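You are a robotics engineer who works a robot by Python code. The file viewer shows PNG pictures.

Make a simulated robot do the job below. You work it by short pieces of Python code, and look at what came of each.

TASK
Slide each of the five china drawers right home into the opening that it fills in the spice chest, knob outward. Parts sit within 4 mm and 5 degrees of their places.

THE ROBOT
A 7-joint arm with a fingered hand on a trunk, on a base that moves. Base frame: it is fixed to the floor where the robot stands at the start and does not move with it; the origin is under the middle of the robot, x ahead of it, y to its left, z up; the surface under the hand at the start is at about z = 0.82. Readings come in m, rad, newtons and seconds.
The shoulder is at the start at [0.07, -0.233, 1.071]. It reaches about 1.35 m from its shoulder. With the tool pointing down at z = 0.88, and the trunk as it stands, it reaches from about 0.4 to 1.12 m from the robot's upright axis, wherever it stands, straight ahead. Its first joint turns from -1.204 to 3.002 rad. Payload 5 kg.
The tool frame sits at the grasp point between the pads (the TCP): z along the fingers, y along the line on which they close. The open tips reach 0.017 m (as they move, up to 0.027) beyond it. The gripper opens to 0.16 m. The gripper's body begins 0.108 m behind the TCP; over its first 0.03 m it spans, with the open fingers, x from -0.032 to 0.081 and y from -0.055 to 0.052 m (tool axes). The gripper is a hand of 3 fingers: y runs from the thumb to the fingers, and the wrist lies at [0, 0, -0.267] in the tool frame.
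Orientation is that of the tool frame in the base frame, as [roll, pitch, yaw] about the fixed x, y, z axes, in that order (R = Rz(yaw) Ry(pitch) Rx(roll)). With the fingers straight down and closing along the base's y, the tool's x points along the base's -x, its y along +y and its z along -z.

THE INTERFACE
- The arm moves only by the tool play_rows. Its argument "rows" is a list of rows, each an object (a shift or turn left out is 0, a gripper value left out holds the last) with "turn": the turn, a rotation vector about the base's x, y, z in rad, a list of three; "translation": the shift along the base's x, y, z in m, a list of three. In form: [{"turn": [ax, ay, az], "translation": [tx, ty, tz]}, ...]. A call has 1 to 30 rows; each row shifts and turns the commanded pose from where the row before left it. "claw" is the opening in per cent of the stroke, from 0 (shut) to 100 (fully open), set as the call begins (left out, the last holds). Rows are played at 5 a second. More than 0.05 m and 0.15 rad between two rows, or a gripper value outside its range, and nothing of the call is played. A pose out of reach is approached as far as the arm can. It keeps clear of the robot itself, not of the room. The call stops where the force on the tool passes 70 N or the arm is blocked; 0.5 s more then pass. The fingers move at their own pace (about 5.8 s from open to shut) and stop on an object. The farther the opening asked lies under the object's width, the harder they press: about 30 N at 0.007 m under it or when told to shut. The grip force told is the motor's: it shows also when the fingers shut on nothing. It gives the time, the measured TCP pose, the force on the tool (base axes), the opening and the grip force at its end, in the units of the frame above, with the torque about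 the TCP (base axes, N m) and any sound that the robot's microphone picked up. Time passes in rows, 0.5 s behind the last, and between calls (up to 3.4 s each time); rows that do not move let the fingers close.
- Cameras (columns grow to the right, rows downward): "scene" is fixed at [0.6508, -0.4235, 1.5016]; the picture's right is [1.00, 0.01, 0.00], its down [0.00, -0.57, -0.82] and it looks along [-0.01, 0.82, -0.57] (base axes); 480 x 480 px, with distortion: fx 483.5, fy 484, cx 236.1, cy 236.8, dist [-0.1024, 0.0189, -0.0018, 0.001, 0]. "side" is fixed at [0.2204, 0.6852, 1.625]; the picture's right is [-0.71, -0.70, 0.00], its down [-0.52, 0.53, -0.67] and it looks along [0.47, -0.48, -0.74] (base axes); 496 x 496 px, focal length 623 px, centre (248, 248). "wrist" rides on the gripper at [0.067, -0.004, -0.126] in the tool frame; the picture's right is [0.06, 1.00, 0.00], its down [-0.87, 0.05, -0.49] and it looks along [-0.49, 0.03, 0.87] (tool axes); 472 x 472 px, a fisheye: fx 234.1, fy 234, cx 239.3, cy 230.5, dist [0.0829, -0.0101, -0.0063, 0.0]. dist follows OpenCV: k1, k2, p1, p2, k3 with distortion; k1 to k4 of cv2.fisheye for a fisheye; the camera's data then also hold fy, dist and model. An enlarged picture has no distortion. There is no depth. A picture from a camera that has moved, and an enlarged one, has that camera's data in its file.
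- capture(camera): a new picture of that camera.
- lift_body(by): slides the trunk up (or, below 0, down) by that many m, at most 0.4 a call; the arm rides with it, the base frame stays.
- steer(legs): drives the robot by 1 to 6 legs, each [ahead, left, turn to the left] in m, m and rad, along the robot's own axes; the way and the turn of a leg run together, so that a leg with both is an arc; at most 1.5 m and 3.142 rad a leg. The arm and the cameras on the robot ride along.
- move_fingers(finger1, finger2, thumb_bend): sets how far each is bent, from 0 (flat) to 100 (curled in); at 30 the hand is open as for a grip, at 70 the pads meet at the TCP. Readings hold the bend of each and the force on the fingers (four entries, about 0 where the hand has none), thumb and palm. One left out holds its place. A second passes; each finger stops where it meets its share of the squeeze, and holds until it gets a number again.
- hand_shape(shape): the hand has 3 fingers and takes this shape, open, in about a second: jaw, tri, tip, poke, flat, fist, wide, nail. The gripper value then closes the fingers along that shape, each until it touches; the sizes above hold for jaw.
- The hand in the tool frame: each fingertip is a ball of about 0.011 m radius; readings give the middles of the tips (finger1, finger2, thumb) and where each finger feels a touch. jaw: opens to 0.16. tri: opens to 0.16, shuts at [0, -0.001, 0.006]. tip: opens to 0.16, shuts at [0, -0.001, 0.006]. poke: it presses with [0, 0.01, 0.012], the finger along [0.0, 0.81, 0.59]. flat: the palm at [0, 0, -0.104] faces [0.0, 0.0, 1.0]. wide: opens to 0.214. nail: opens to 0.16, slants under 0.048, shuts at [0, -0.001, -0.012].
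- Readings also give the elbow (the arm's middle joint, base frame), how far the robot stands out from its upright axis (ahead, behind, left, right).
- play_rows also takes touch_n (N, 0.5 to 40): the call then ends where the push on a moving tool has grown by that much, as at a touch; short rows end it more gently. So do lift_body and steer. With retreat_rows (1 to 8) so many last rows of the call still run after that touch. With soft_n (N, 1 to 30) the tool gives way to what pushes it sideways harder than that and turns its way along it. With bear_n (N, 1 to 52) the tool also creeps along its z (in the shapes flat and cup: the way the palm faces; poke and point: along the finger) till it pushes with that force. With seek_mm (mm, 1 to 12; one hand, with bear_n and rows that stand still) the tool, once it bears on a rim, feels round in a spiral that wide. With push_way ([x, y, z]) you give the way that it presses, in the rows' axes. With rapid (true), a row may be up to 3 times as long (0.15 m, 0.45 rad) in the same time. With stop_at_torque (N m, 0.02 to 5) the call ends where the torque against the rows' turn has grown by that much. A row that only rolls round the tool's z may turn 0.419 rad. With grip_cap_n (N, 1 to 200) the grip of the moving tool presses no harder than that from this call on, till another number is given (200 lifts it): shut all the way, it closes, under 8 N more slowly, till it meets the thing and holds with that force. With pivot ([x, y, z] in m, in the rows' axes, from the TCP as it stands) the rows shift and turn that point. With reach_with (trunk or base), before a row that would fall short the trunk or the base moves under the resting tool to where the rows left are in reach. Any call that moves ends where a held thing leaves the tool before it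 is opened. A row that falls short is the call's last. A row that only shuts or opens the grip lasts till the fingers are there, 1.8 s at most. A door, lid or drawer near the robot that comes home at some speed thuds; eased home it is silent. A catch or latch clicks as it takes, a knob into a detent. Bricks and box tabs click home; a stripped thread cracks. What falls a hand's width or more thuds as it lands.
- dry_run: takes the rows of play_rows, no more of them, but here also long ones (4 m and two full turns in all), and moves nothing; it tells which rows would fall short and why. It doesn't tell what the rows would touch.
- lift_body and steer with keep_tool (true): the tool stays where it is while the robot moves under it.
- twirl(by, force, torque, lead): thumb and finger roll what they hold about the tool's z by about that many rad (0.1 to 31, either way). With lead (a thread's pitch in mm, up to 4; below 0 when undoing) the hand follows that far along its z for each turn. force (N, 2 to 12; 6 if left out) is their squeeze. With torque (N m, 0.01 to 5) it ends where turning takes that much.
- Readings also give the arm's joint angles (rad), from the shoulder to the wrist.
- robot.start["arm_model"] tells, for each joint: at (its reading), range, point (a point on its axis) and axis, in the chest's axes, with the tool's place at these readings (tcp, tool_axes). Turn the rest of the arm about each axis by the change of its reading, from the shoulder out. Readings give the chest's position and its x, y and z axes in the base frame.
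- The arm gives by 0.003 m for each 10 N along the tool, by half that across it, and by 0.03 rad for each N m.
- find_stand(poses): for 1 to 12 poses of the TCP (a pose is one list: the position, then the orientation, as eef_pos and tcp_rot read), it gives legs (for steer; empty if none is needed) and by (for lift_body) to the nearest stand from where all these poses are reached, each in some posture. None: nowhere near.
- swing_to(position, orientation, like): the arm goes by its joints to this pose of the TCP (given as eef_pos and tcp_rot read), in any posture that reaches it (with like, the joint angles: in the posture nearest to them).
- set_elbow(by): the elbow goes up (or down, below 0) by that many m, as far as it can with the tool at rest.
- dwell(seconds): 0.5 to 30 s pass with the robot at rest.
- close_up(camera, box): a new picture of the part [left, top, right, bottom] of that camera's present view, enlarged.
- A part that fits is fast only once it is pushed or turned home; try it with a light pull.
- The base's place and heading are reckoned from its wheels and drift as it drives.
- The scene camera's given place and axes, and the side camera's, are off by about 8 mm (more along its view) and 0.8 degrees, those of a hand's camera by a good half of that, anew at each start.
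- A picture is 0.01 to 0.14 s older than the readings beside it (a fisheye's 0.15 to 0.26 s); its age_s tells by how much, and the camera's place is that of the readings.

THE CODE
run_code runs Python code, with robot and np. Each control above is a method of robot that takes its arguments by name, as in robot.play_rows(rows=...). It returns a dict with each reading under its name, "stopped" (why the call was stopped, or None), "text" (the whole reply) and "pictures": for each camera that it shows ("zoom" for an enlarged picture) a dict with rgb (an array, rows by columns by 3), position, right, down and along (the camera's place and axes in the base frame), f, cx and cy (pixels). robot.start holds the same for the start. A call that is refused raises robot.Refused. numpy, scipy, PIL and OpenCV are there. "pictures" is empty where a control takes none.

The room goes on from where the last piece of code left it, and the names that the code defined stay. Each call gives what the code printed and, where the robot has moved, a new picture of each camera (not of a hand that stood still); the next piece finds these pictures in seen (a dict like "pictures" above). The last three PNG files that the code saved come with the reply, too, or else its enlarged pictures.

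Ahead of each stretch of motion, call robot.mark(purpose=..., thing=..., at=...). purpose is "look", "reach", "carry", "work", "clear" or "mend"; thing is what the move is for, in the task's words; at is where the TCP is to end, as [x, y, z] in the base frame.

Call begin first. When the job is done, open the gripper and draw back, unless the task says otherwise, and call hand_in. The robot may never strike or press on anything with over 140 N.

Request:
begin()

```text
The code runs in /workdir/runs/start0.
t: 0.0
eef_pos: [0.6417, 0.2625, 1.1732]
tcp_rot: [3.141, -0.002, -3.142]
force: [-0.2, 0.0, -0.2]
moment: [-0.01, -0.02, 0.01]
gripper_width: 0.1598
finger_force: 0.1
shape: jaw
bend: [30.0, 30.0, 30.0]
finger forces: [0.0, 0.1, 0.0, 0.0, 0.0, 0.0]
fingertips: [[0.015, 0.0903, 0.008], [-0.0149, 0.0904, 0.0066], [-0.0002, -0.0922, 0.0042]]
joint angles: [2.464, -0.131, -1.836, 1.323, -1.461, 0.948, 1.382]
elbow: [0.4233, -0.1261, 1.4967]
trunk travel left (down, up): [-0.461, 0.479]
robot x, y, heading: [-0.0013, 0.0021, -0.0]
stands out: [0.701, 0.28, 0.366, 0.311]
chest position: [0.0048, -0.0006, 1.0699]
chest axes: [[1.0, 0.0, -0.0039], [0.0, 1.0, 0.0004], [0.0039, -0.0004, 1.0]]
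at 0 s; pictures: scene, wrist, side
```

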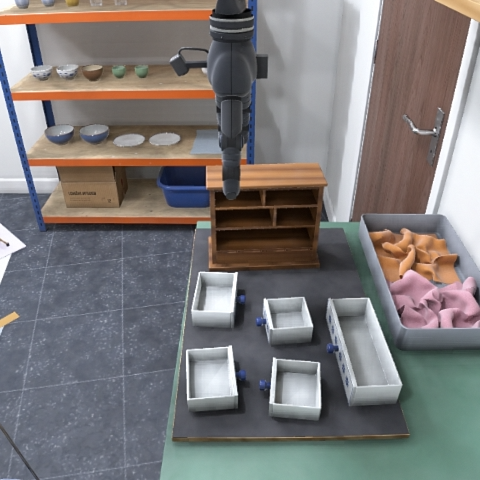

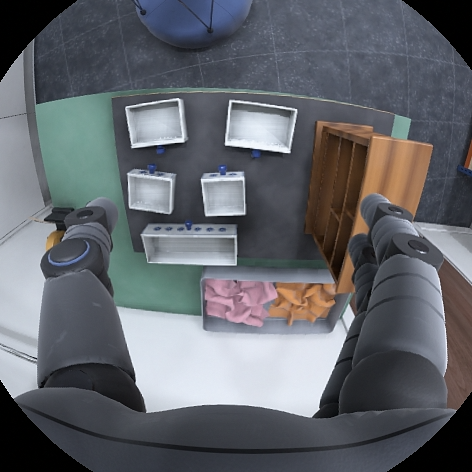

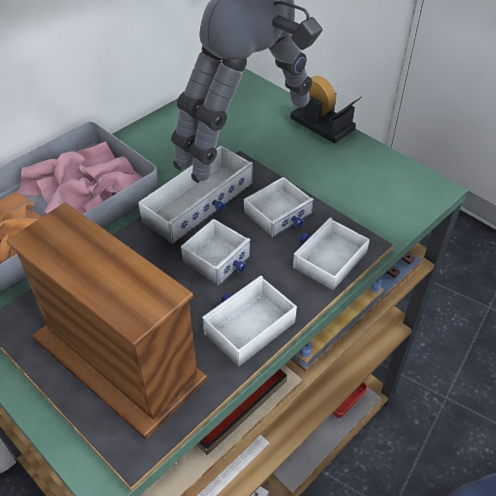

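```python
import numpy as np, cv2
from PIL import Image
print(robot.start.keys())
for k,v in robot.start['pictures'].items():
    print(k,{a:(b if a!='rgb' else b.shape) for a,b in v.items()})
print(robot.start['arm_model'])
Z={}
Z['s_chest']=robot.close_up(camera='scene',box=[195,150,335,290])['pictures']['zoom']
Z['s_dr']=robot.close_up(camera='scene',box=[170,230,420,480])['pictures']['zoom']
Z['d_dr']=robot.close_up(camera='side',box=[130,130,380,380])['pictures']['zoom']
for k,v in Z.items():
    print(k,{a:(b if a!='rgb' else b.shape) for a,b in v.items()})
```

```text
dict_keys(['stopped', 'text', 't', 'eef_pos', 'tcp_rot', 'force', 'moment', 'gripper_width', 'finger_force', 'shape', 'bend', 'finger forces', 'fingertips', 'joint angles', 'elbow', 'trunk travel left (down, up)', 'robot x, y, heading', 'stands out', 'chest position', 'chest axes', 'pictures', 'arm_model'])
scene {'position': array([ 0.6508, -0.4235,  1.5016]), 'right': array([1.    , 0.0065, 0.    ]), 'down': array([ 0.0037, -0.5682, -0.8229]), 'along': array([-0.0054,  0.8229, -0.5682]), 'f': 483.5, 'cx': 236.1, 'cy': 236.8, 'fy': 484.0, 'dist': array([-0.1024,  0.0189, -0.0018,  0.001 ,  0.    ]), 'model': 'radial', 'age_s': 0.105, 'rgb': (480, 480, 3)}
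wrist {'position': array([0.5742, 0.2595, 1.3022]), 'right': array([-6.29e-02,  9.98e-01,  2.00e-04]), 'down': array([0.8695, 0.0547, 0.4908]), 'along': array([ 0.4898,  0.0309, -0.8712]), 'f': 234.1, 'cx': 239.3, 'cy': 230.5, 'fy': 234.0, 'dist': array([ 0.0829, -0.0101, -0.0063,  0.    ]), 'model': 'fisheye', 'age_s': 0.224, 'rgb': (472, 472, 3)}
side {'position': array([0.2204, 0.6852, 1.625 ]), 'right': array([-0.7117, -0.7025,  0.    ]), 'down': array([-0.5184,  0.5252, -0.6748]), 'along': array([ 0.474 , -0.4803, -0.738 ]), 'f': 622.8, 'cx': 248.0, 'cy': 248.0, 'age_s': 0.106, 'rgb': (496, 496, 3)}
{'at': [2.4651, -0.13055, -1.83609, 1.32279, -1.46014, 0.94771, 1.3823], 'range': [[-1.15192, 2.96706], [-0.40143, 2.56563], [-2.56563, 2.56563], [0.03491, 2.51327], [-1.46608, 1.46608], [-2.00713, 2.00713], [-3.00197, 3.00197]], 'point': [[0.0658, -0.1448, 0.0009], [0.0658, -0.2327, 0.0009], [0.1699, -0.2107, 0.1316], [0.4175, -0.1234, 0.4265], [0.5554, 0.2795, 0.4303], [0.6309, 0.2651, 0.3759], [0.6313, 0.2651, 0.3209]], 'axis': [[0.0, -1.0, 0.0004], [0.7822, -0.0003, -0.623], [0.6177, 0.1305, 0.7755], [-0.7761, 0.2601, 0.5744], [0.5677, -0.1083, 0.8161], [0.1872, 0.9823, 0.0002], [0.0067, -0.0011, -1.0]], 'slides': [False, False, False, False, False, False, False], 'tcp': [0.6327, 0.2648, 0.1091], 'tool_axes': [[-1.0, -0.0002, -0.0067], [-0.0002, 1.0, -0.0011], [0.0067, -0.0011, -1.0]]}
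s_chest {'position': array([ 0.6508, -0.4235,  1.5016]), 'right': array([1.    , 0.0065, 0.    ]), 'down': array([ 0.0037, -0.5682, -0.8229]), 'along': array([-0.0054,  0.8229, -0.5682]), 'f': 1649.4, 'cx': 140.5, 'cy': 297.3, 'age_s': 0.105, 'rgb': (480, 480, 3)}
s_dr {'position': array([ 0.6508, -0.4235,  1.5016]), 'right': array([1.    , 0.0065, 0.    ]), 'down': array([ 0.0037, -0.5682, -0.8229]), 'along': array([-0.0054,  0.8229, -0.5682]), 'f': 890.2, 'cx': 126.3, 'cy': 12.4, 'age_s': 0.105, 'rgb': (480, 480, 3)}
d_dr {'position': array([0.2204, 0.6852, 1.625 ]), 'right': array([-0.7117, -0.7025,  0.    ]), 'down': array([-0.5184,  0.5252, -0.6748]), 'along': array([ 0.474 , -0.4803, -0.738 ]), 'f': 1235.6, 'cx': 234.1, 'cy': 234.1, 'age_s': 0.106, 'rgb': (496, 496, 3)}
at 0 s; pictures: 002_zoom.png, 003_zoom.png, 004_zoom.png
```

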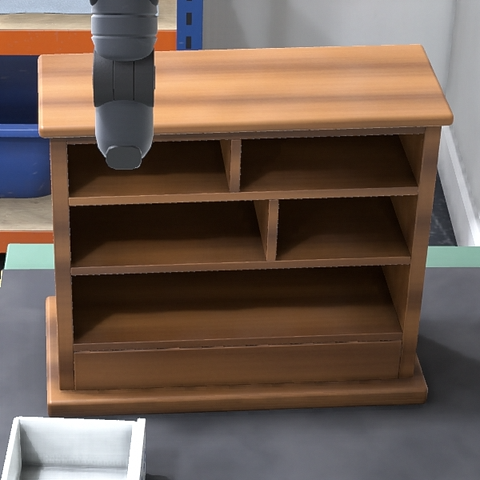

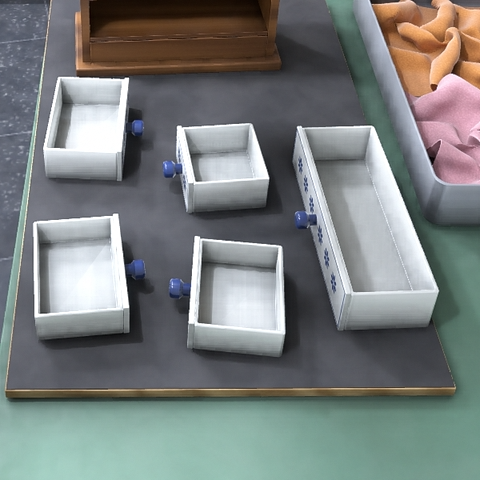

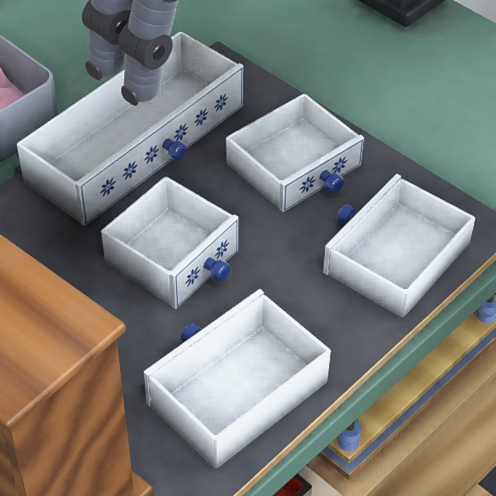

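```python
def zoom(name,cam,box,scale=2):
    p=robot.close_up(camera=cam,box=[int(b) for b in box])['pictures']['zoom']
    Z[name]=p
    im=Image.fromarray(p['rgb']); im=im.resize((im.width*scale,im.height*scale),Image.BICUBIC); im.save(name+'.png')
    return p
zoom('s_chest','scene',[200,155,332,287])
zoom('d_chest','side',[0,195,250,445])
zoom('w_chest','wrist',[280,110,470,300])
for k in ['s_chest','d_chest','w_chest']:
    print(k,{a:(b if a!='rgb' else b.shape) for a,b in Z[k].items()})
import os;print(os.getcwd(),os.listdir('.'))
```

```text
s_chest {'position': array([ 0.6508, -0.4235,  1.5016]), 'right': array([1.    , 0.0065, 0.    ]), 'down': array([ 0.0037, -0.5682, -0.8229]), 'along': array([-0.0054,  0.8229, -0.5682]), 'f': 1748.6, 'cx': 131.0, 'cy': 297.3, 'age_s': 0.105, 'rgb': (480, 480, 3)}
d_chest {'position': array([0.2204, 0.6852, 1.625 ]), 'right': array([-0.7117, -0.7025,  0.    ]), 'down': array([-0.5184,  0.5252, -0.6748]), 'along': array([ 0.474 , -0.4803, -0.738 ]), 'f': 1235.6, 'cx': 492.0, 'cy': 105.2, 'age_s': 0.106, 'rgb': (496, 496, 3)}
w_chest {'position': array([0.5742, 0.2595, 1.3022]), 'right': array([-6.29e-02,  9.98e-01,  2.00e-04]), 'down': array([0.8695, 0.0547, 0.4908]), 'along': array([ 0.4898,  0.0309, -0.8712]), 'f': 354.5, 'cx': -62.6, 'cy': 301.1, 'age_s': 0.224, 'rgb': (472, 472, 3)}
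/workdir/runs/start0 ['now.json', '.link', '.new', 's_chest.png', '.mark', '.shown', 'd_chest.png', 'printed.txt', 'pics', 'w_chest.png']
at 0 s; pictures: s_chest.png, d_chest.png, w_chest.png
```

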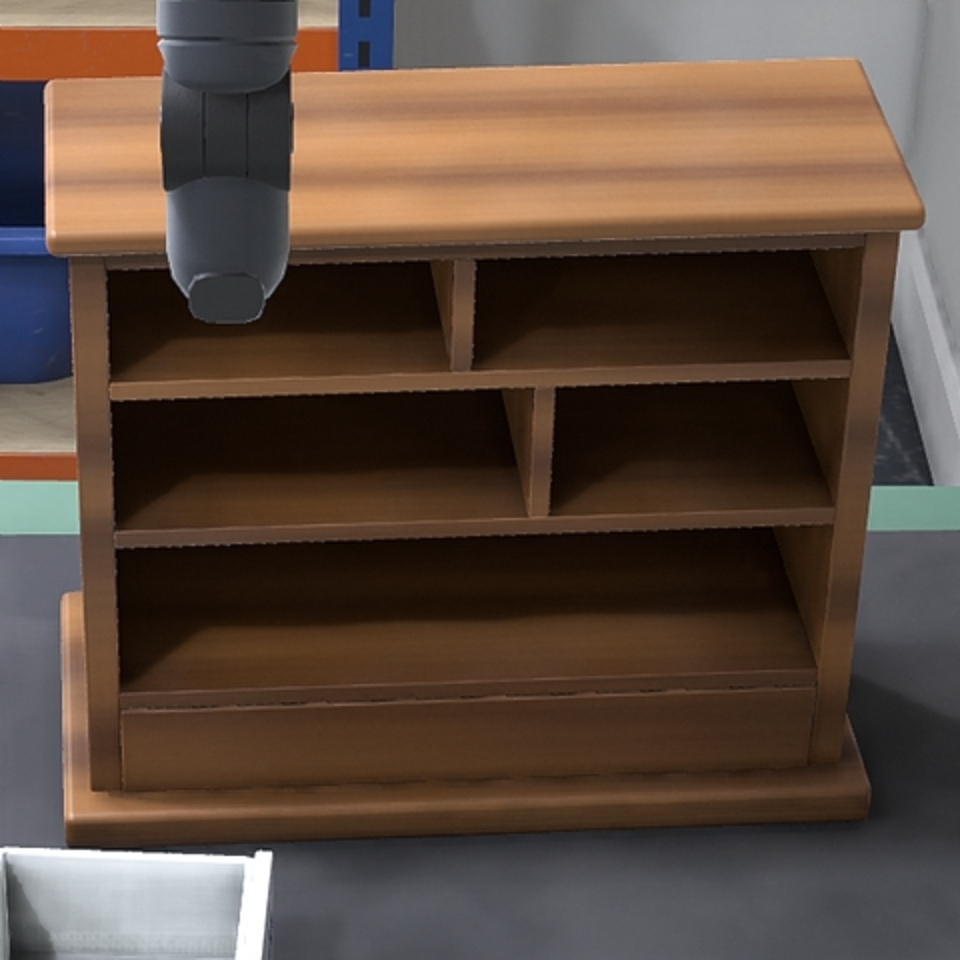

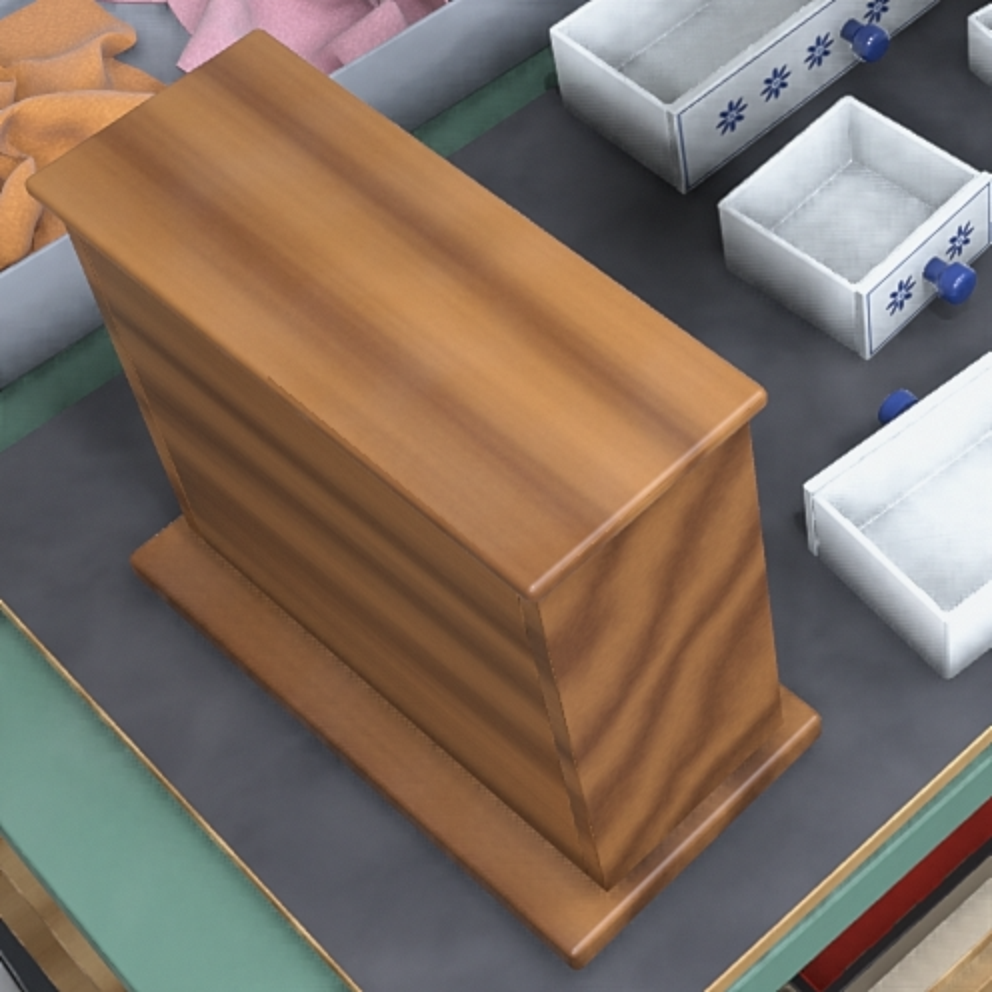

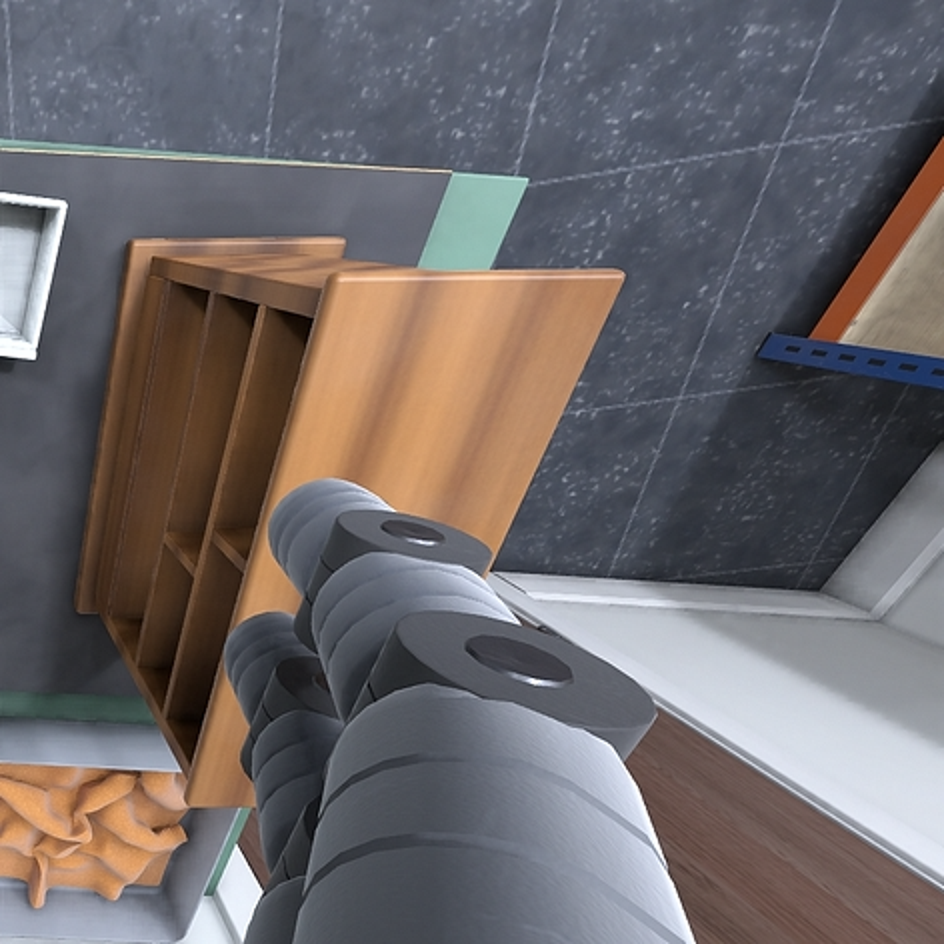

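```python
zoom('s_dr','scene',[180,235,405,460])
zoom('d_dr','side',[135,135,375,375])
zoom('w_dr','wrist',[105,80,305,280])
```

```text
at 0 s; pictures: s_dr.png, d_dr.png, w_dr.png
```

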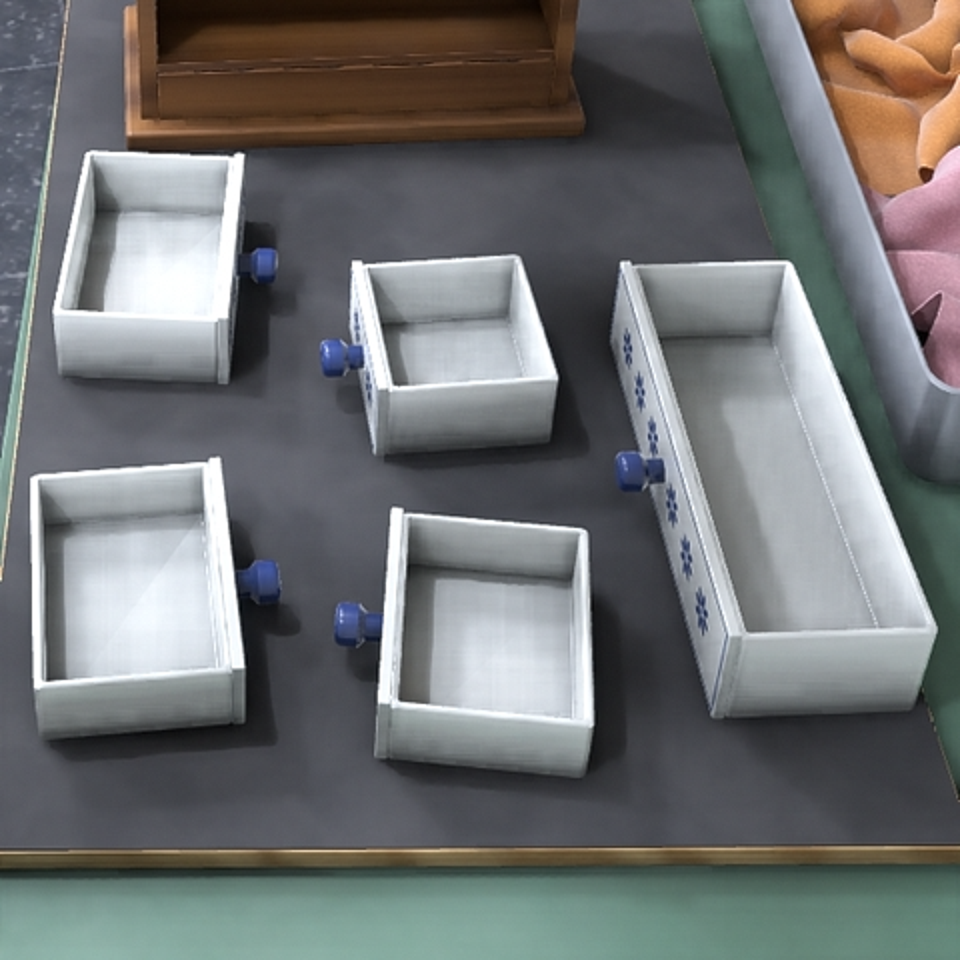

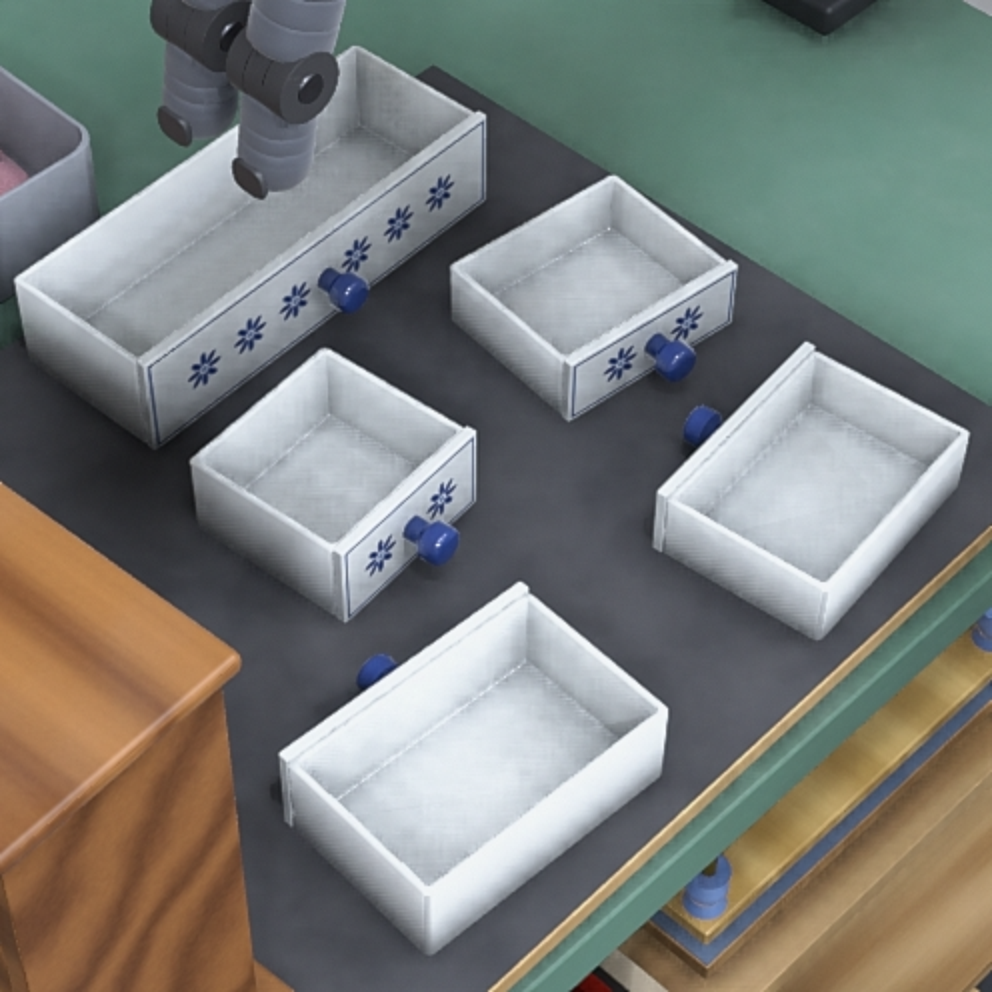

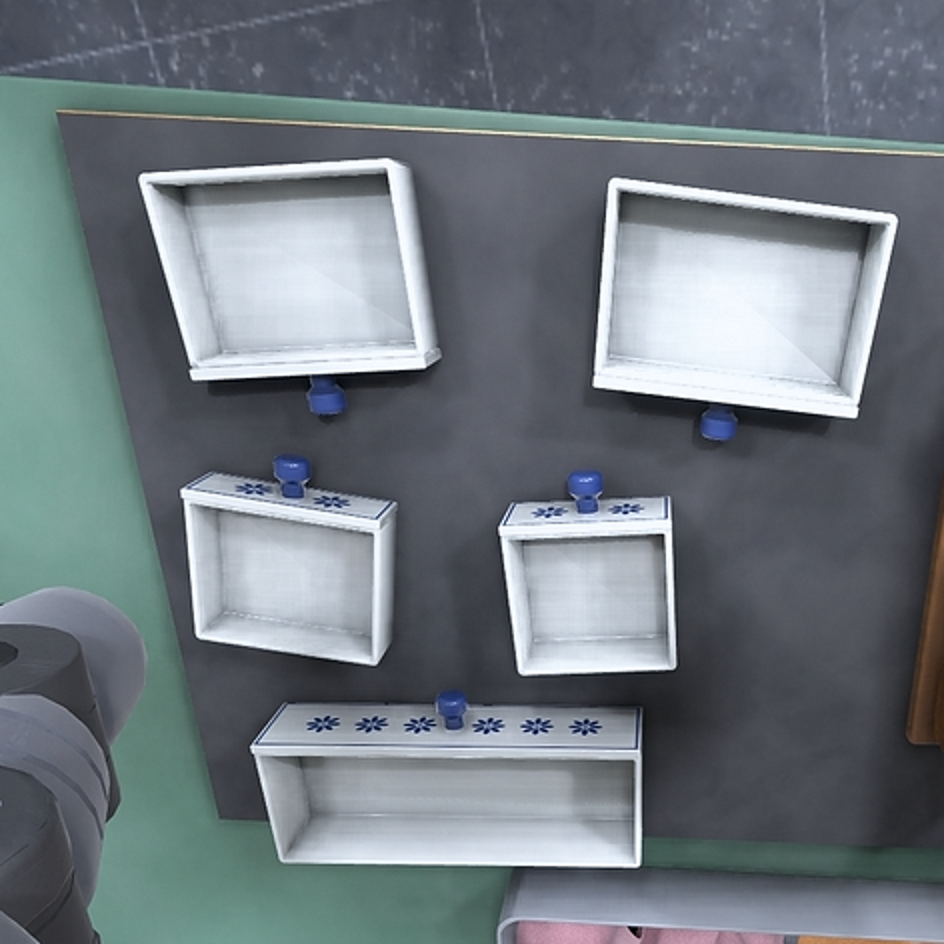

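```python
from scipy.spatial.transform import Rotation as Rot
from scipy.optimize import least_squares
np.set_printoptions(precision=4,suppress=True,linewidth=160)
def camRp(p):
    R=np.array([p['right'],p['down'],p['along']]).T
    u,s,vt=np.linalg.svd(R); return u@vt,np.array(p['position'],float)
def corr(p,c):
    R,t=camRp(p)
    return R@Rot.from_rotvec(c[3:6]).as_matrix(), t+R@c[:3]
def proj(p,c,X):
    R,t=corr(p,c); Y=(np.atleast_2d(X)-t)@R
    return np.c_[p['f']*Y[:,0]/Y[:,2]+p['cx'],p['f']*Y[:,1]/Y[:,2]+p['cy']]
def Rz(a): return Rot.from_rotvec([0,0,a]).as_matrix()
# drawer frame: origin bottom middle of front face, v (2nd axis) into the drawer, u to the right seen from the front
# points: (side s=+-1, front/back, top/bottom)
obs={
'A':{'s_dr':{(1,'b','t'):(86,151),(-1,'b','t'):(54,314),(1,'f','t'):(244,154),(-1,'f','t'):(229,321),(-1,'b','b'):(59,375),(-1,'f','b'):(229,383)},
     'd_dr':{(1,'b','t'):(428,895),(-1,'b','t'):(669,709),(1,'f','t'):(280,753),(-1,'f','t'):(522,583),(1,'b','b'):(430,956),(1,'f','b'):(285,822),(-1,'b','b'):(661,775)},
     'w_dr':{(1,'b','t'):(898,214),(-1,'b','t'):(609,177),(1,'f','t'):(858,417),(-1,'f','t'):(593,386)}},
'B':{'s_dr':{(1,'b','t'):(30,475),(-1,'b','t'):(34,685),(1,'f','t'):(220,458),(-1,'f','t'):(245,669),(-1,'b','b'):(40,740),(-1,'f','b'):(245,722)},
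     'd_dr':{(1,'b','t'):(826,588),(-1,'b','t'):(970,434),(1,'f','t'):(657,491),(-1,'f','t'):(808,342),(1,'b','b'):(820,641),(1,'f','b'):(653,546)},
     'w_dr':{(1,'b','t'):(393,157),(-1,'b','t'):(138,174),(1,'f','t'):(426,368),(-1,'f','t'):(191,380),(1,'f','b'):(441,356)}},
'C':{'s_dr':{(-1,'b','t'):(519,254),(1,'b','t'):(558,379),(-1,'f','t'):(352,262),(1,'f','t'):(378,391),(1,'b','b'):(550,442),(1,'f','b'):(374,455)},
     'd_dr':{(-1,'b','t'):(190,461),(1,'b','t'):(324,347),(-1,'f','t'):(344,550),(1,'f','t'):(476,430),(-1,'f','b'):(347,621),(1,'f','b'):(476,501),(-1,'b','b'):(198,524)},
     'w_dr':{(-1,'b','t'):(677,670),(1,'b','t'):(519,676),(-1,'f','t'):(671,521),(1,'f','t'):(499,527),(-1,'f','b'):(670,496),(1,'f','b'):(512,503)}},
'D':{'s_dr':{(-1,'b','t'):(588,528),(1,'b','t'):(594,724),(-1,'f','t'):(392,508),(1,'f','t'):(378,703),(1,'b','b'):(585,778),(1,'f','b'):(375,757)},
     'd_dr':{(-1,'b','t'):(450,266),(1,'b','t'):(613,175),(-1,'f','t'):(572,363),(1,'f','t'):(738,265),(-1,'f','b'):(571,421),(1,'f','b'):(733,321),(-1,'b','b'):(452,319)},
     'w_dr':{(-1,'b','t'):(377,666),(1,'b','t'):(195,637),(-1,'f','t'):(381,521),(1,'f','t'):(181,491),(-1,'f','b'):(397,501),(1,'f','b'):(212,472)}},
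'E':{'s_dr':{(-1,'b','t'):(791,260),(1,'b','t'):(937,630),(-1,'f','t'):(620,262),(1,'f','t'):(730,636),(1,'b','b'):(914,710),(1,'f','b'):(712,717),(-1,'f','b'):(611,338)},
     'd_dr':{(-1,'b','t'):(14,281),(1,'b','t'):(356,45),(-1,'f','t'):(146,364),(1,'f','t'):(486,115),(-1,'f','b'):(157,448),(1,'f','b'):(486,198),(-1,'b','b'):(28,358)},
     'w_dr':{(-1,'b','t'):(641,868),(1,'b','t'):(279,863),(-1,'f','t'):(641,751),(1,'f','t'):(250,745),(-1,'f','b'):(642,707),(1,'f','b'):(285,703)}}}
# free points (chest top corners, board corners)
free={'topFL':{'s_chest':(46,240),'d_chest':(768,393),'w_chest':(328,272)},
      'topBL':{'s_chest':(45,81),'d_chest':(533,592),'w_chest':(626,270)},
      'topFR':{'s_chest':(926,211),'d_chest':(257,27),'w_chest':(187,806)},
      'topBR':{'s_chest':(858,58),'d_chest':(25,182)},
      'plFL':{'s_chest':(65,822),'d_chest':(822,718),'w_chest':(130,240)},
      'plFR':{'s_chest':(870,795),'w_chest':(76,613)},
      'sideFL':{'s_chest':(91,791),'d_chest':(781,722),'w_chest':(153,258)}}
names='ABCDE'
init={'A':[0.65,0.30,np.pi/2,0.14,0.05],'B':[0.65,0.07,np.pi/2,0.12,0.04],'C':[0.71,0.22,-np.pi/2,0.09,0.05],'D':[0.71,0.05,-np.pi/2,0.11,0.04],'E':[0.84,0.14,-np.pi/2,0.24,0.06]}
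camof=lambda n:{'s':0,'d':1,'w':2}[n[0]]
def unpack(x):
    cams=x[:18].reshape(3,6); z0,dep,lip,lipz=x[18:22]; D=x[22:47].reshape(5,5); F=x[47:].reshape(-1,3)
    return cams,z0,dep,lip,lipz,D,F
def res(x):
    cams,z0,dep,lip,lipz,D,F=unpack(x); r=[]
    for i,n in enumerate(names):
        px,py,a,w,h=D[i]
        for im,o in obs[n].items():
            for (s,fb,tb),uv in o.items():
                L=np.array([s*(w/2+(lip if fb=='f' else 0)),0 if fb=='f' else dep,(h+(lipz if fb=='f' else 0)) if tb=='t' else 0])
                X=Rz(a)@L+[px,py,z0]
                r+=list((proj(Z[im],cams[camof(im)],X)[0]*2-uv)/1.5)
    for j,(n,o) in enumerate(free.items()):
        for im,uv in o.items(): r+=list((proj(Z[im],cams[camof(im)],F[j])[0]*2-uv)/3)
    for k,s in enumerate([1,1,0.55]):
        r+=list(cams[k,:3]/(0.006*s))+list(cams[k,3:]/(0.009*s))
    return np.array(r)
x0=np.r_[np.zeros(18),0.82,0.085,0.001,0.001,np.array([init[n] for n in names]).ravel(),np.tile([0.7,0.5,1.0],len(free))]
s=least_squares(res,x0,x_scale=0.01)
cams,z0,dep,lip,lipz,D,F=unpack(s.x)
print(np.sqrt(np.mean(s.fun**2)),np.abs(s.fun).max());print(cams,z0,dep,lip,lipz);print(D);print(dict(zip(free,F)))
```

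```text
0.6310213228462817 2.0102070187332024
[[ 0.0027 -0.0038  0.0008 -0.0042 -0.0055 -0.0014]
 [ 0.0001  0.0012 -0.0016 -0.0056 -0.0013 -0.0008]
 [-0.0012 -0.0008  0.0006  0.0017 -0.0094 -0.0013]] 0.8368127339947784 0.07901171713779988 0.00037006630234404065 0.0018314282661874624
[[ 0.6426  0.2922  1.5211  0.1171  0.0389]
 [ 0.6431  0.1054  1.6785  0.1047  0.0317]
 [ 0.7012  0.2307 -1.4649  0.0806  0.0396]
 [ 0.7037  0.0848 -1.6737  0.0928  0.0318]
 [ 0.8249  0.1605 -1.5194  0.2064  0.0476]]
{'topFL': array([0.5846, 0.4085, 1.0418]), 'topBL': array([0.5781, 0.5029, 1.0432]), 'topFR': array([0.8245, 0.4266, 1.0429]), 'topBR': array([0.8175, 0.5203, 1.0429]), 'plFL': array([0.5832, 0.4015, 0.8474]), 'plFR': array([0.827 , 0.4179, 0.847 ]), 'sideFL': array([0.5908, 0.4141, 0.8499])}
at 0 s; pictures: none, as the robot has not moved
```

```python
zoom('s_chL','scene',[205,180,285,260])
zoom('s_chR','scene',[248,180,328,260])
zoom('s_D','scene',[250,350,330,430])
```

```text
at 0 s; pictures: s_chL.png, s_chR.png, s_D.png
```

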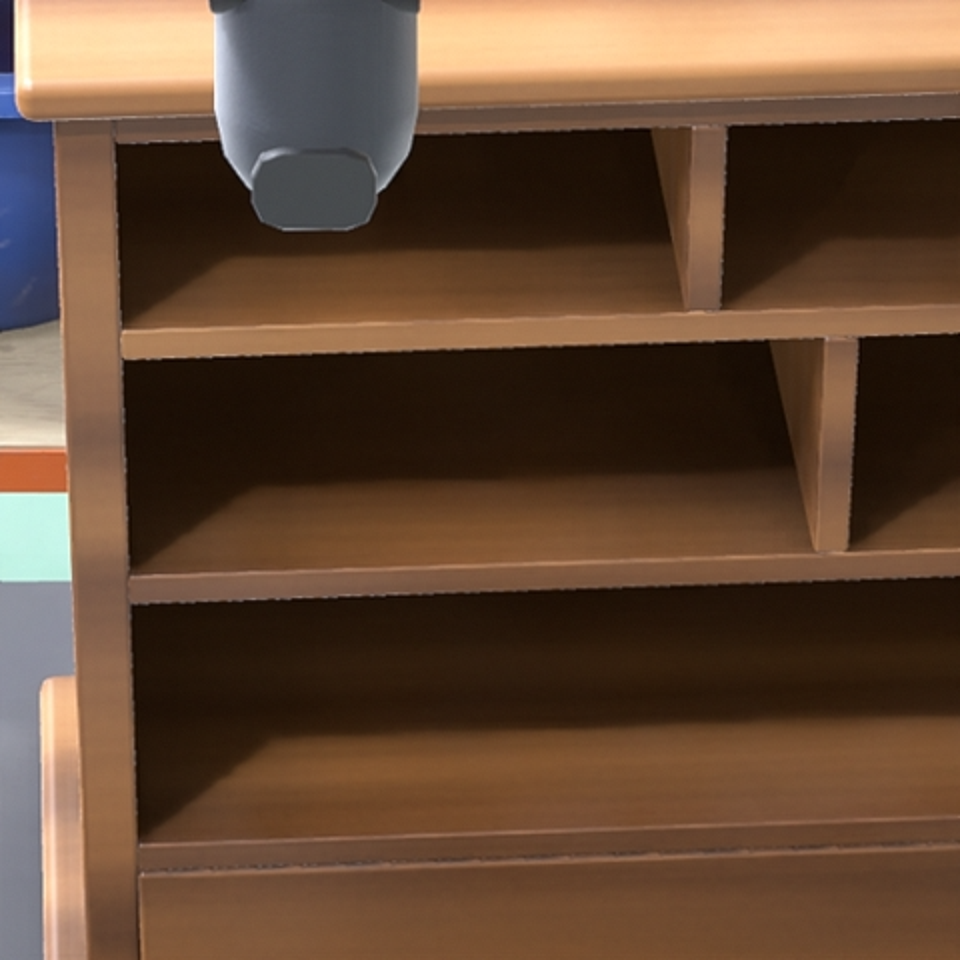

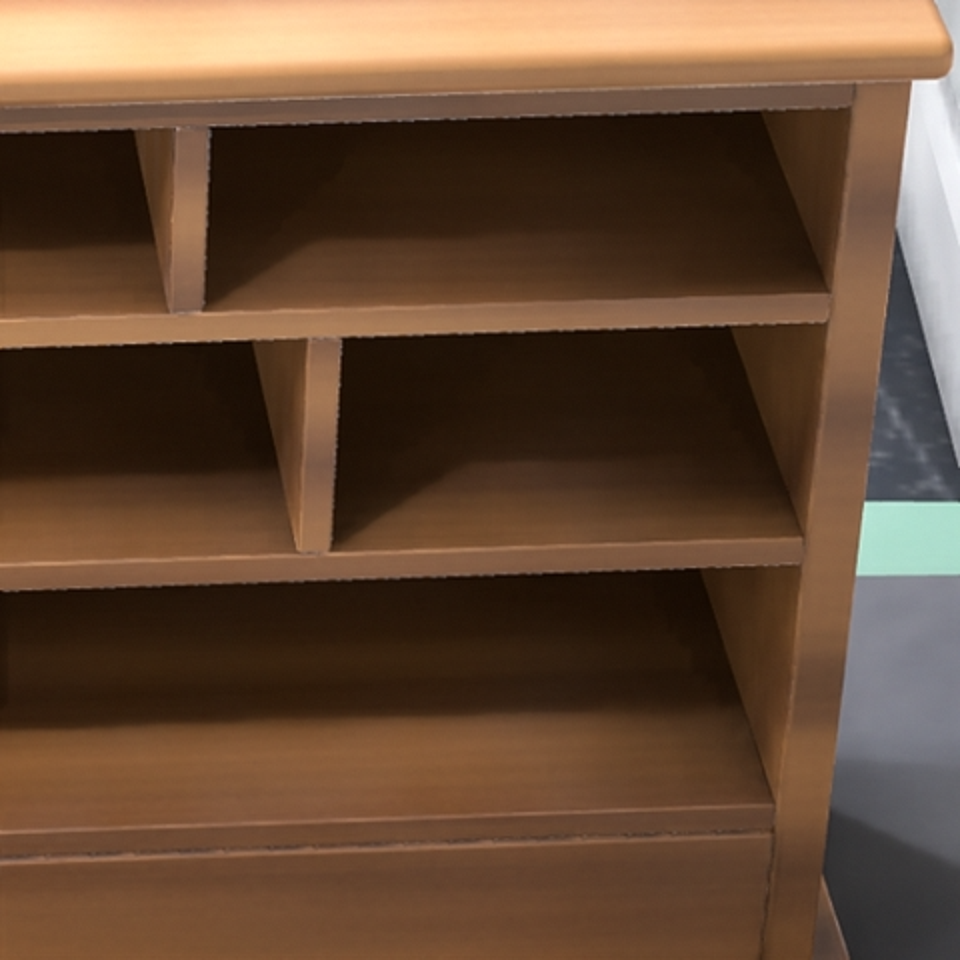

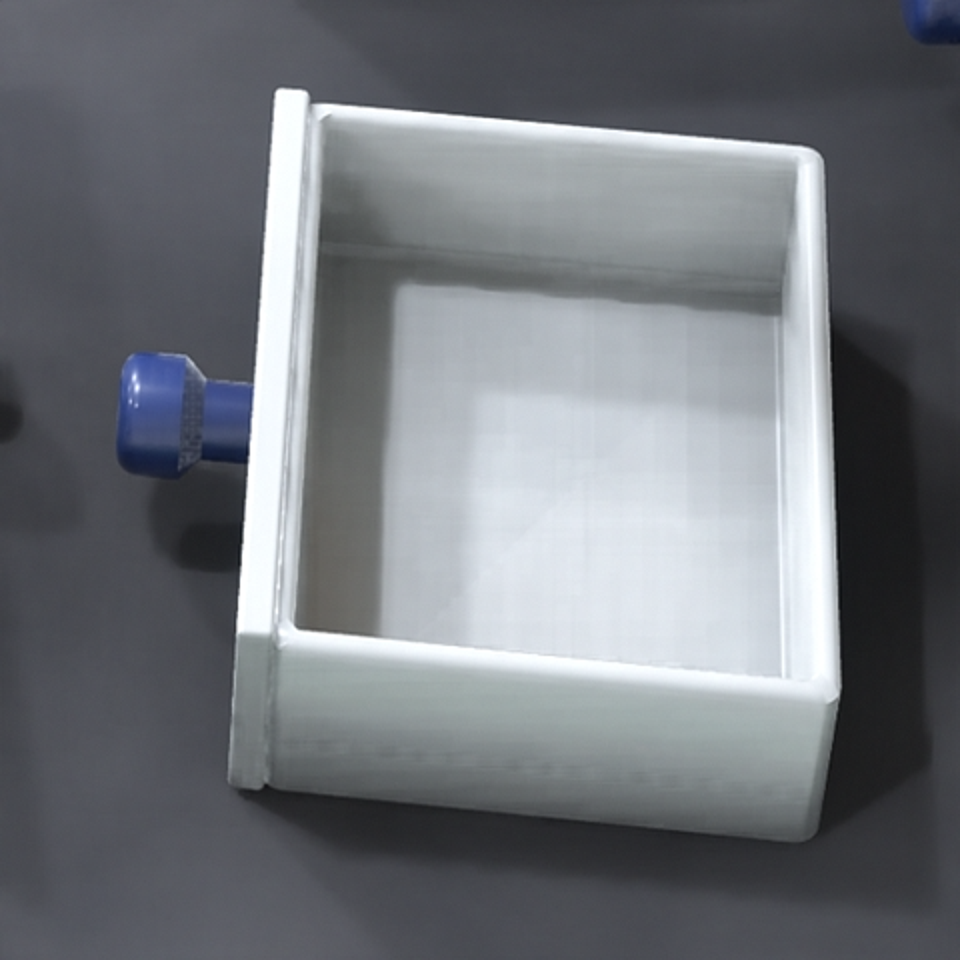

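```python
zoom('w_ch2','wrist',[300,112,380,192])
zoom('d_hand','side',[160,0,345,185])
zoom('s_hand','scene',[135,10,325,200])
```

```text
at 0 s; pictures: w_ch2.png, d_hand.png, s_hand.png
```

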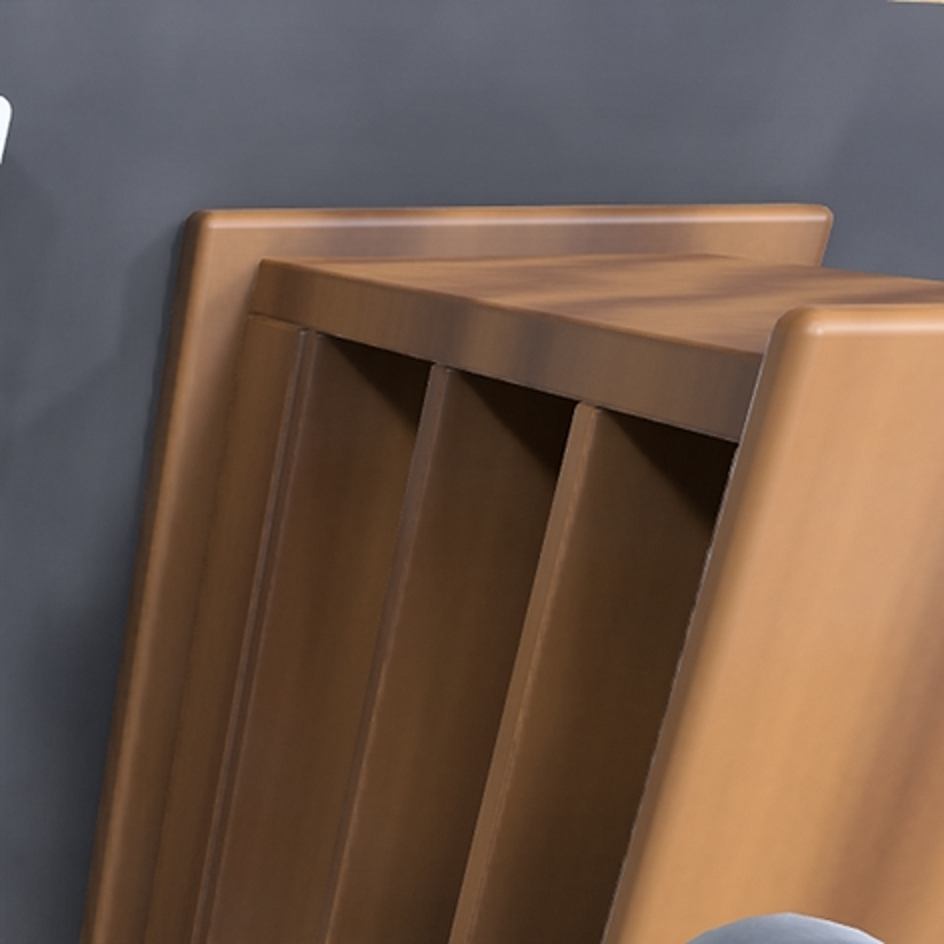

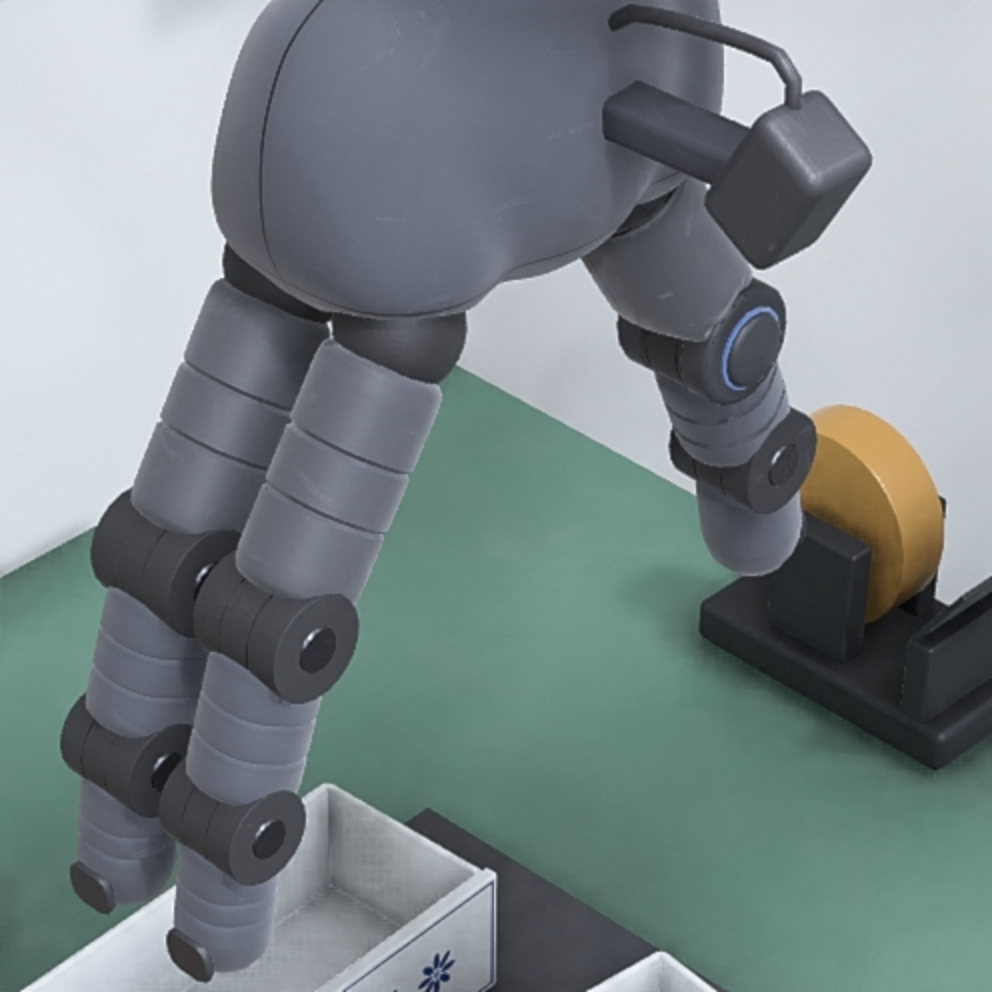

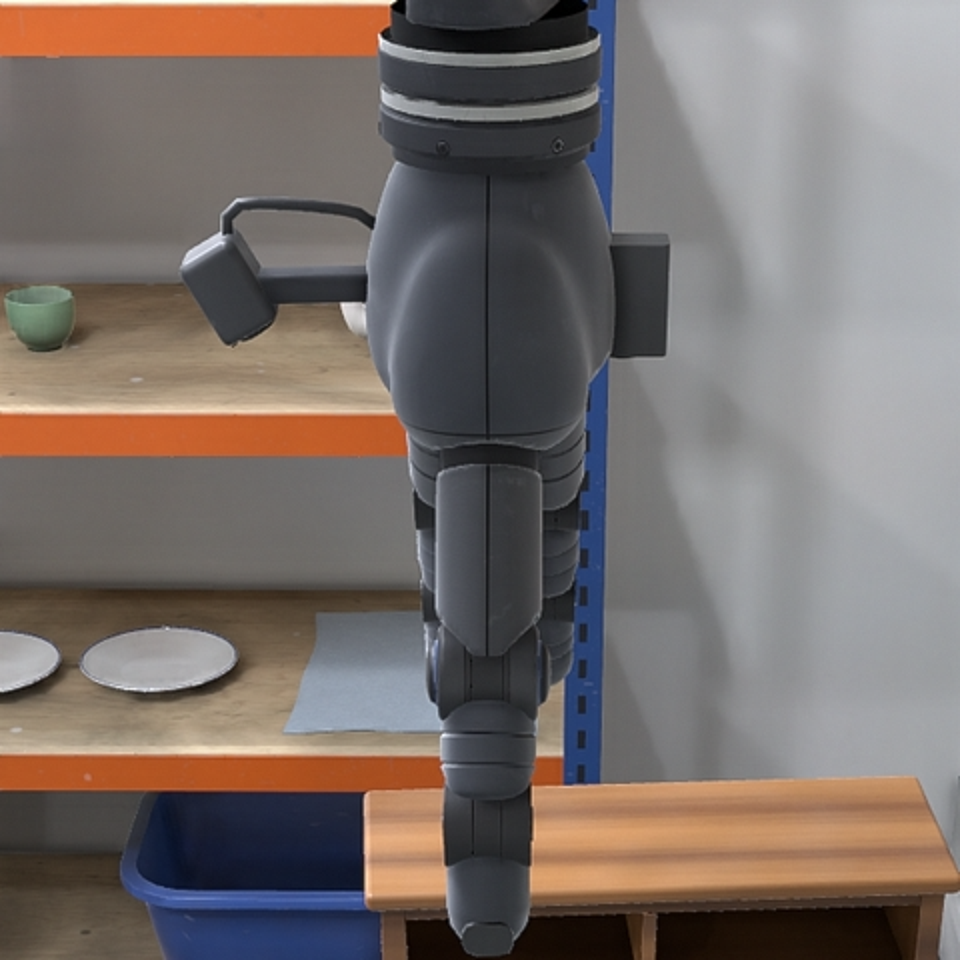

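```python
st=robot.start
def Tof(r):
    return Rot.from_euler('xyz',r['tcp_rot']).as_matrix(),np.array(r['eef_pos'],float)
R0,p0=Tof(st); tips0=np.array(st['fingertips'])@R0.T+p0
print(tips0)
# chest params: x,y,yaw, W, t1,t2,m1,m2, z1..z6, wall, zpl
cobs={'s_chL':[('0','z6',116,143),('0','z5',121,331),('t1','z5',688,311),('t1','z6',692,127),('t2','z6',727,126),('t2','z5',721,310),('0','z4',123,361),('0','z3',129,576),('m1','z3',816,553),('m1','z4',825,339),('m2','z4',859,337),('m2','z3',849,551),('0','z2',131,605),('0','z1',138,845)],
's_chR':[('t2','z6',211,127),('t2','z5',205,311),('W','z6',852,107),('W','z5',831,292),('m2','z4',342,338),('m2','z3',331,551),('W','z4',828,322),('W','z3',803,536),('W','z2',801,564),('W','z1',774,803)],
'w_ch2':[('0','z1',318,333),('0','z2',433,363),('0','z3',449,367),('0','z4',578,401),('0','z5',597,406),('0','zp',249,314),('-w','zp',261,259)],
's_chest':[('-w','zp',91,791),('0','zp',122,790),('W','zp',808,765),('W+w','zp',839,764)],
'd_chest':[('-w','zp',781,722)]}
def chd(c):
    d=dict(zip(['x','y','a','W','t1','t2','m1','m2','z1','z2','z3','z4','z5','z6','w','zp'],c)); d['0']=0; d['-w']=-d['w']; d['W+w']=d['W']+d['w']; return d
def res2(x):
    r=list(res(x[:-16])); d=chd(x[-16:]); cams=x[:18].reshape(3,6)
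    for im,o in cobs.items():
        for u,z,a,b in o:
            X=Rz(d['a'])@[d[u],0,d[z]]+[d['x'],d['y'],0]
            r+=list((proj(Z[im],cams[camof(im)],X)[0]*2-(a,b))/1.5)
    for im,i,uv in [('d_hand',0,(222,925)),('d_hand',1,(126,858)),('d_hand',2,(752,528)),('s_chest',2,(228,250))]:
        r+=list((proj(Z[im],cams[camof(im)],tips0[i])[0]*2-uv)/5)
    return np.array(r)
x0=np.r_[s.x,[0.6,0.415,0.07,0.21,0.097,0.103,0.12,0.126,0.88,0.93,0.936,0.98,0.986,1.02,0.01,0.85]]
s2=least_squares(res2,x0,x_scale=0.01)
cams,z0,dep,lip,lipz,D,F=unpack(s2.x[:-16]); CH=chd(s2.x[-16:])
print(np.sqrt(np.mean(s2.fun**2)),np.abs(s2.fun).max(),s2.fun[-8:]);print(cams,z0,dep,lip,lipz);print(D);print(dict(zip(free,F)))
print({k:round(v,4) for k,v in CH.items()})
print('widths',CH['t1'],CH['W']-CH['t2'],CH['m1'],CH['W']-CH['m2'],CH['W'],'heights',CH['z6']-CH['z5'],CH['z4']-CH['z3'],CH['z2']-CH['z1'])
cov=np.linalg.inv(s2.jac.T@s2.jac); print(np.sqrt(np.diag(cov))[-16:],np.sqrt(np.diag(cov))[:22])
```

```text
[[0.6267 0.3528 1.1653]
 [0.6566 0.3529 1.1666]
 [0.6419 0.1703 1.1689]]
0.6023503692066515 1.985081214808588 [-0.1295  0.7226 -0.0844  0.0686 -0.3008 -0.914  -0.0463  0.4456]
[[ 0.006   0.0001 -0.0018 -0.004  -0.0064 -0.0017]
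 [-0.0025  0.0047 -0.004  -0.0053 -0.0013 -0.0021]
 [-0.0001 -0.0004  0.004   0.0019 -0.0095 -0.0019]] 0.8300478614518401 0.07963931971675343 0.00037515164208533596 0.0018451856533421732
[[ 0.645   0.2936  1.5222  0.1181  0.0392]
 [ 0.6457  0.1053  1.6795  0.1055  0.032 ]
 [ 0.7042  0.2317 -1.4639  0.0813  0.0399]
 [ 0.7068  0.0846 -1.6727  0.0936  0.0321]
 [ 0.8289  0.161  -1.5185  0.2081  0.0479]]
{'topFL': array([0.5865, 0.4109, 1.0366]), 'topBL': array([0.5798, 0.5062, 1.038 ]), 'topFR': array([0.8283, 0.4294, 1.0377]), 'topBR': array([0.8212, 0.5238, 1.0376]), 'plFL': array([0.585 , 0.4037, 0.8407]), 'plFR': array([0.8308, 0.4205, 0.8404]), 'sideFL': array([0.5926, 0.4165, 0.8432])}
{'x': np.float64(0.6022), 'y': np.float64(0.4168), 'a': np.float64(0.0703), 'W': np.float64(0.2108), 't1': np.float64(0.0965), 't2': np.float64(0.1024), 'm1': np.float64(0.1207), 'm2': np.float64(0.1265), 'z1': np.float64(0.8799), 'z2': np.float64(0.9323), 'z3': np.float64(0.9385), 'z4': np.float64(0.9826), 'z5': np.float64(0.9887), 'z6': np.float64(1.0249), 'w': np.float64(0.0099), 'zp': np.float64(0.8431), '0': 0, '-w': np.float64(-0.0099), 'W+w': np.float64(0.2207)}
widths 0.0965449090409028 0.10838229062333486 0.12066348633632701 0.08428137613997727 0.21078301010489559 heights 0.036188169559481786 0.04410788052287484 0.052431550232024615
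[0.001  0.0012 0.0038 0.001  0.0005 0.0005 0.0006 0.0006 0.0017 0.0015 0.0014 0.0013 0.0013 0.0011 0.0002 0.0019] [0.0022 0.0018 0.0037 0.0021 0.0027 0.002  0.0022 0.0015 0.0036 0.0018 0.0025 0.0027 0.0012 0.0008 0.0012 0.0013 0.0023 0.0029 0.0018 0.0004 0.0002 0.0003]
at 0 s; pictures: none, as the robot has not moved
```

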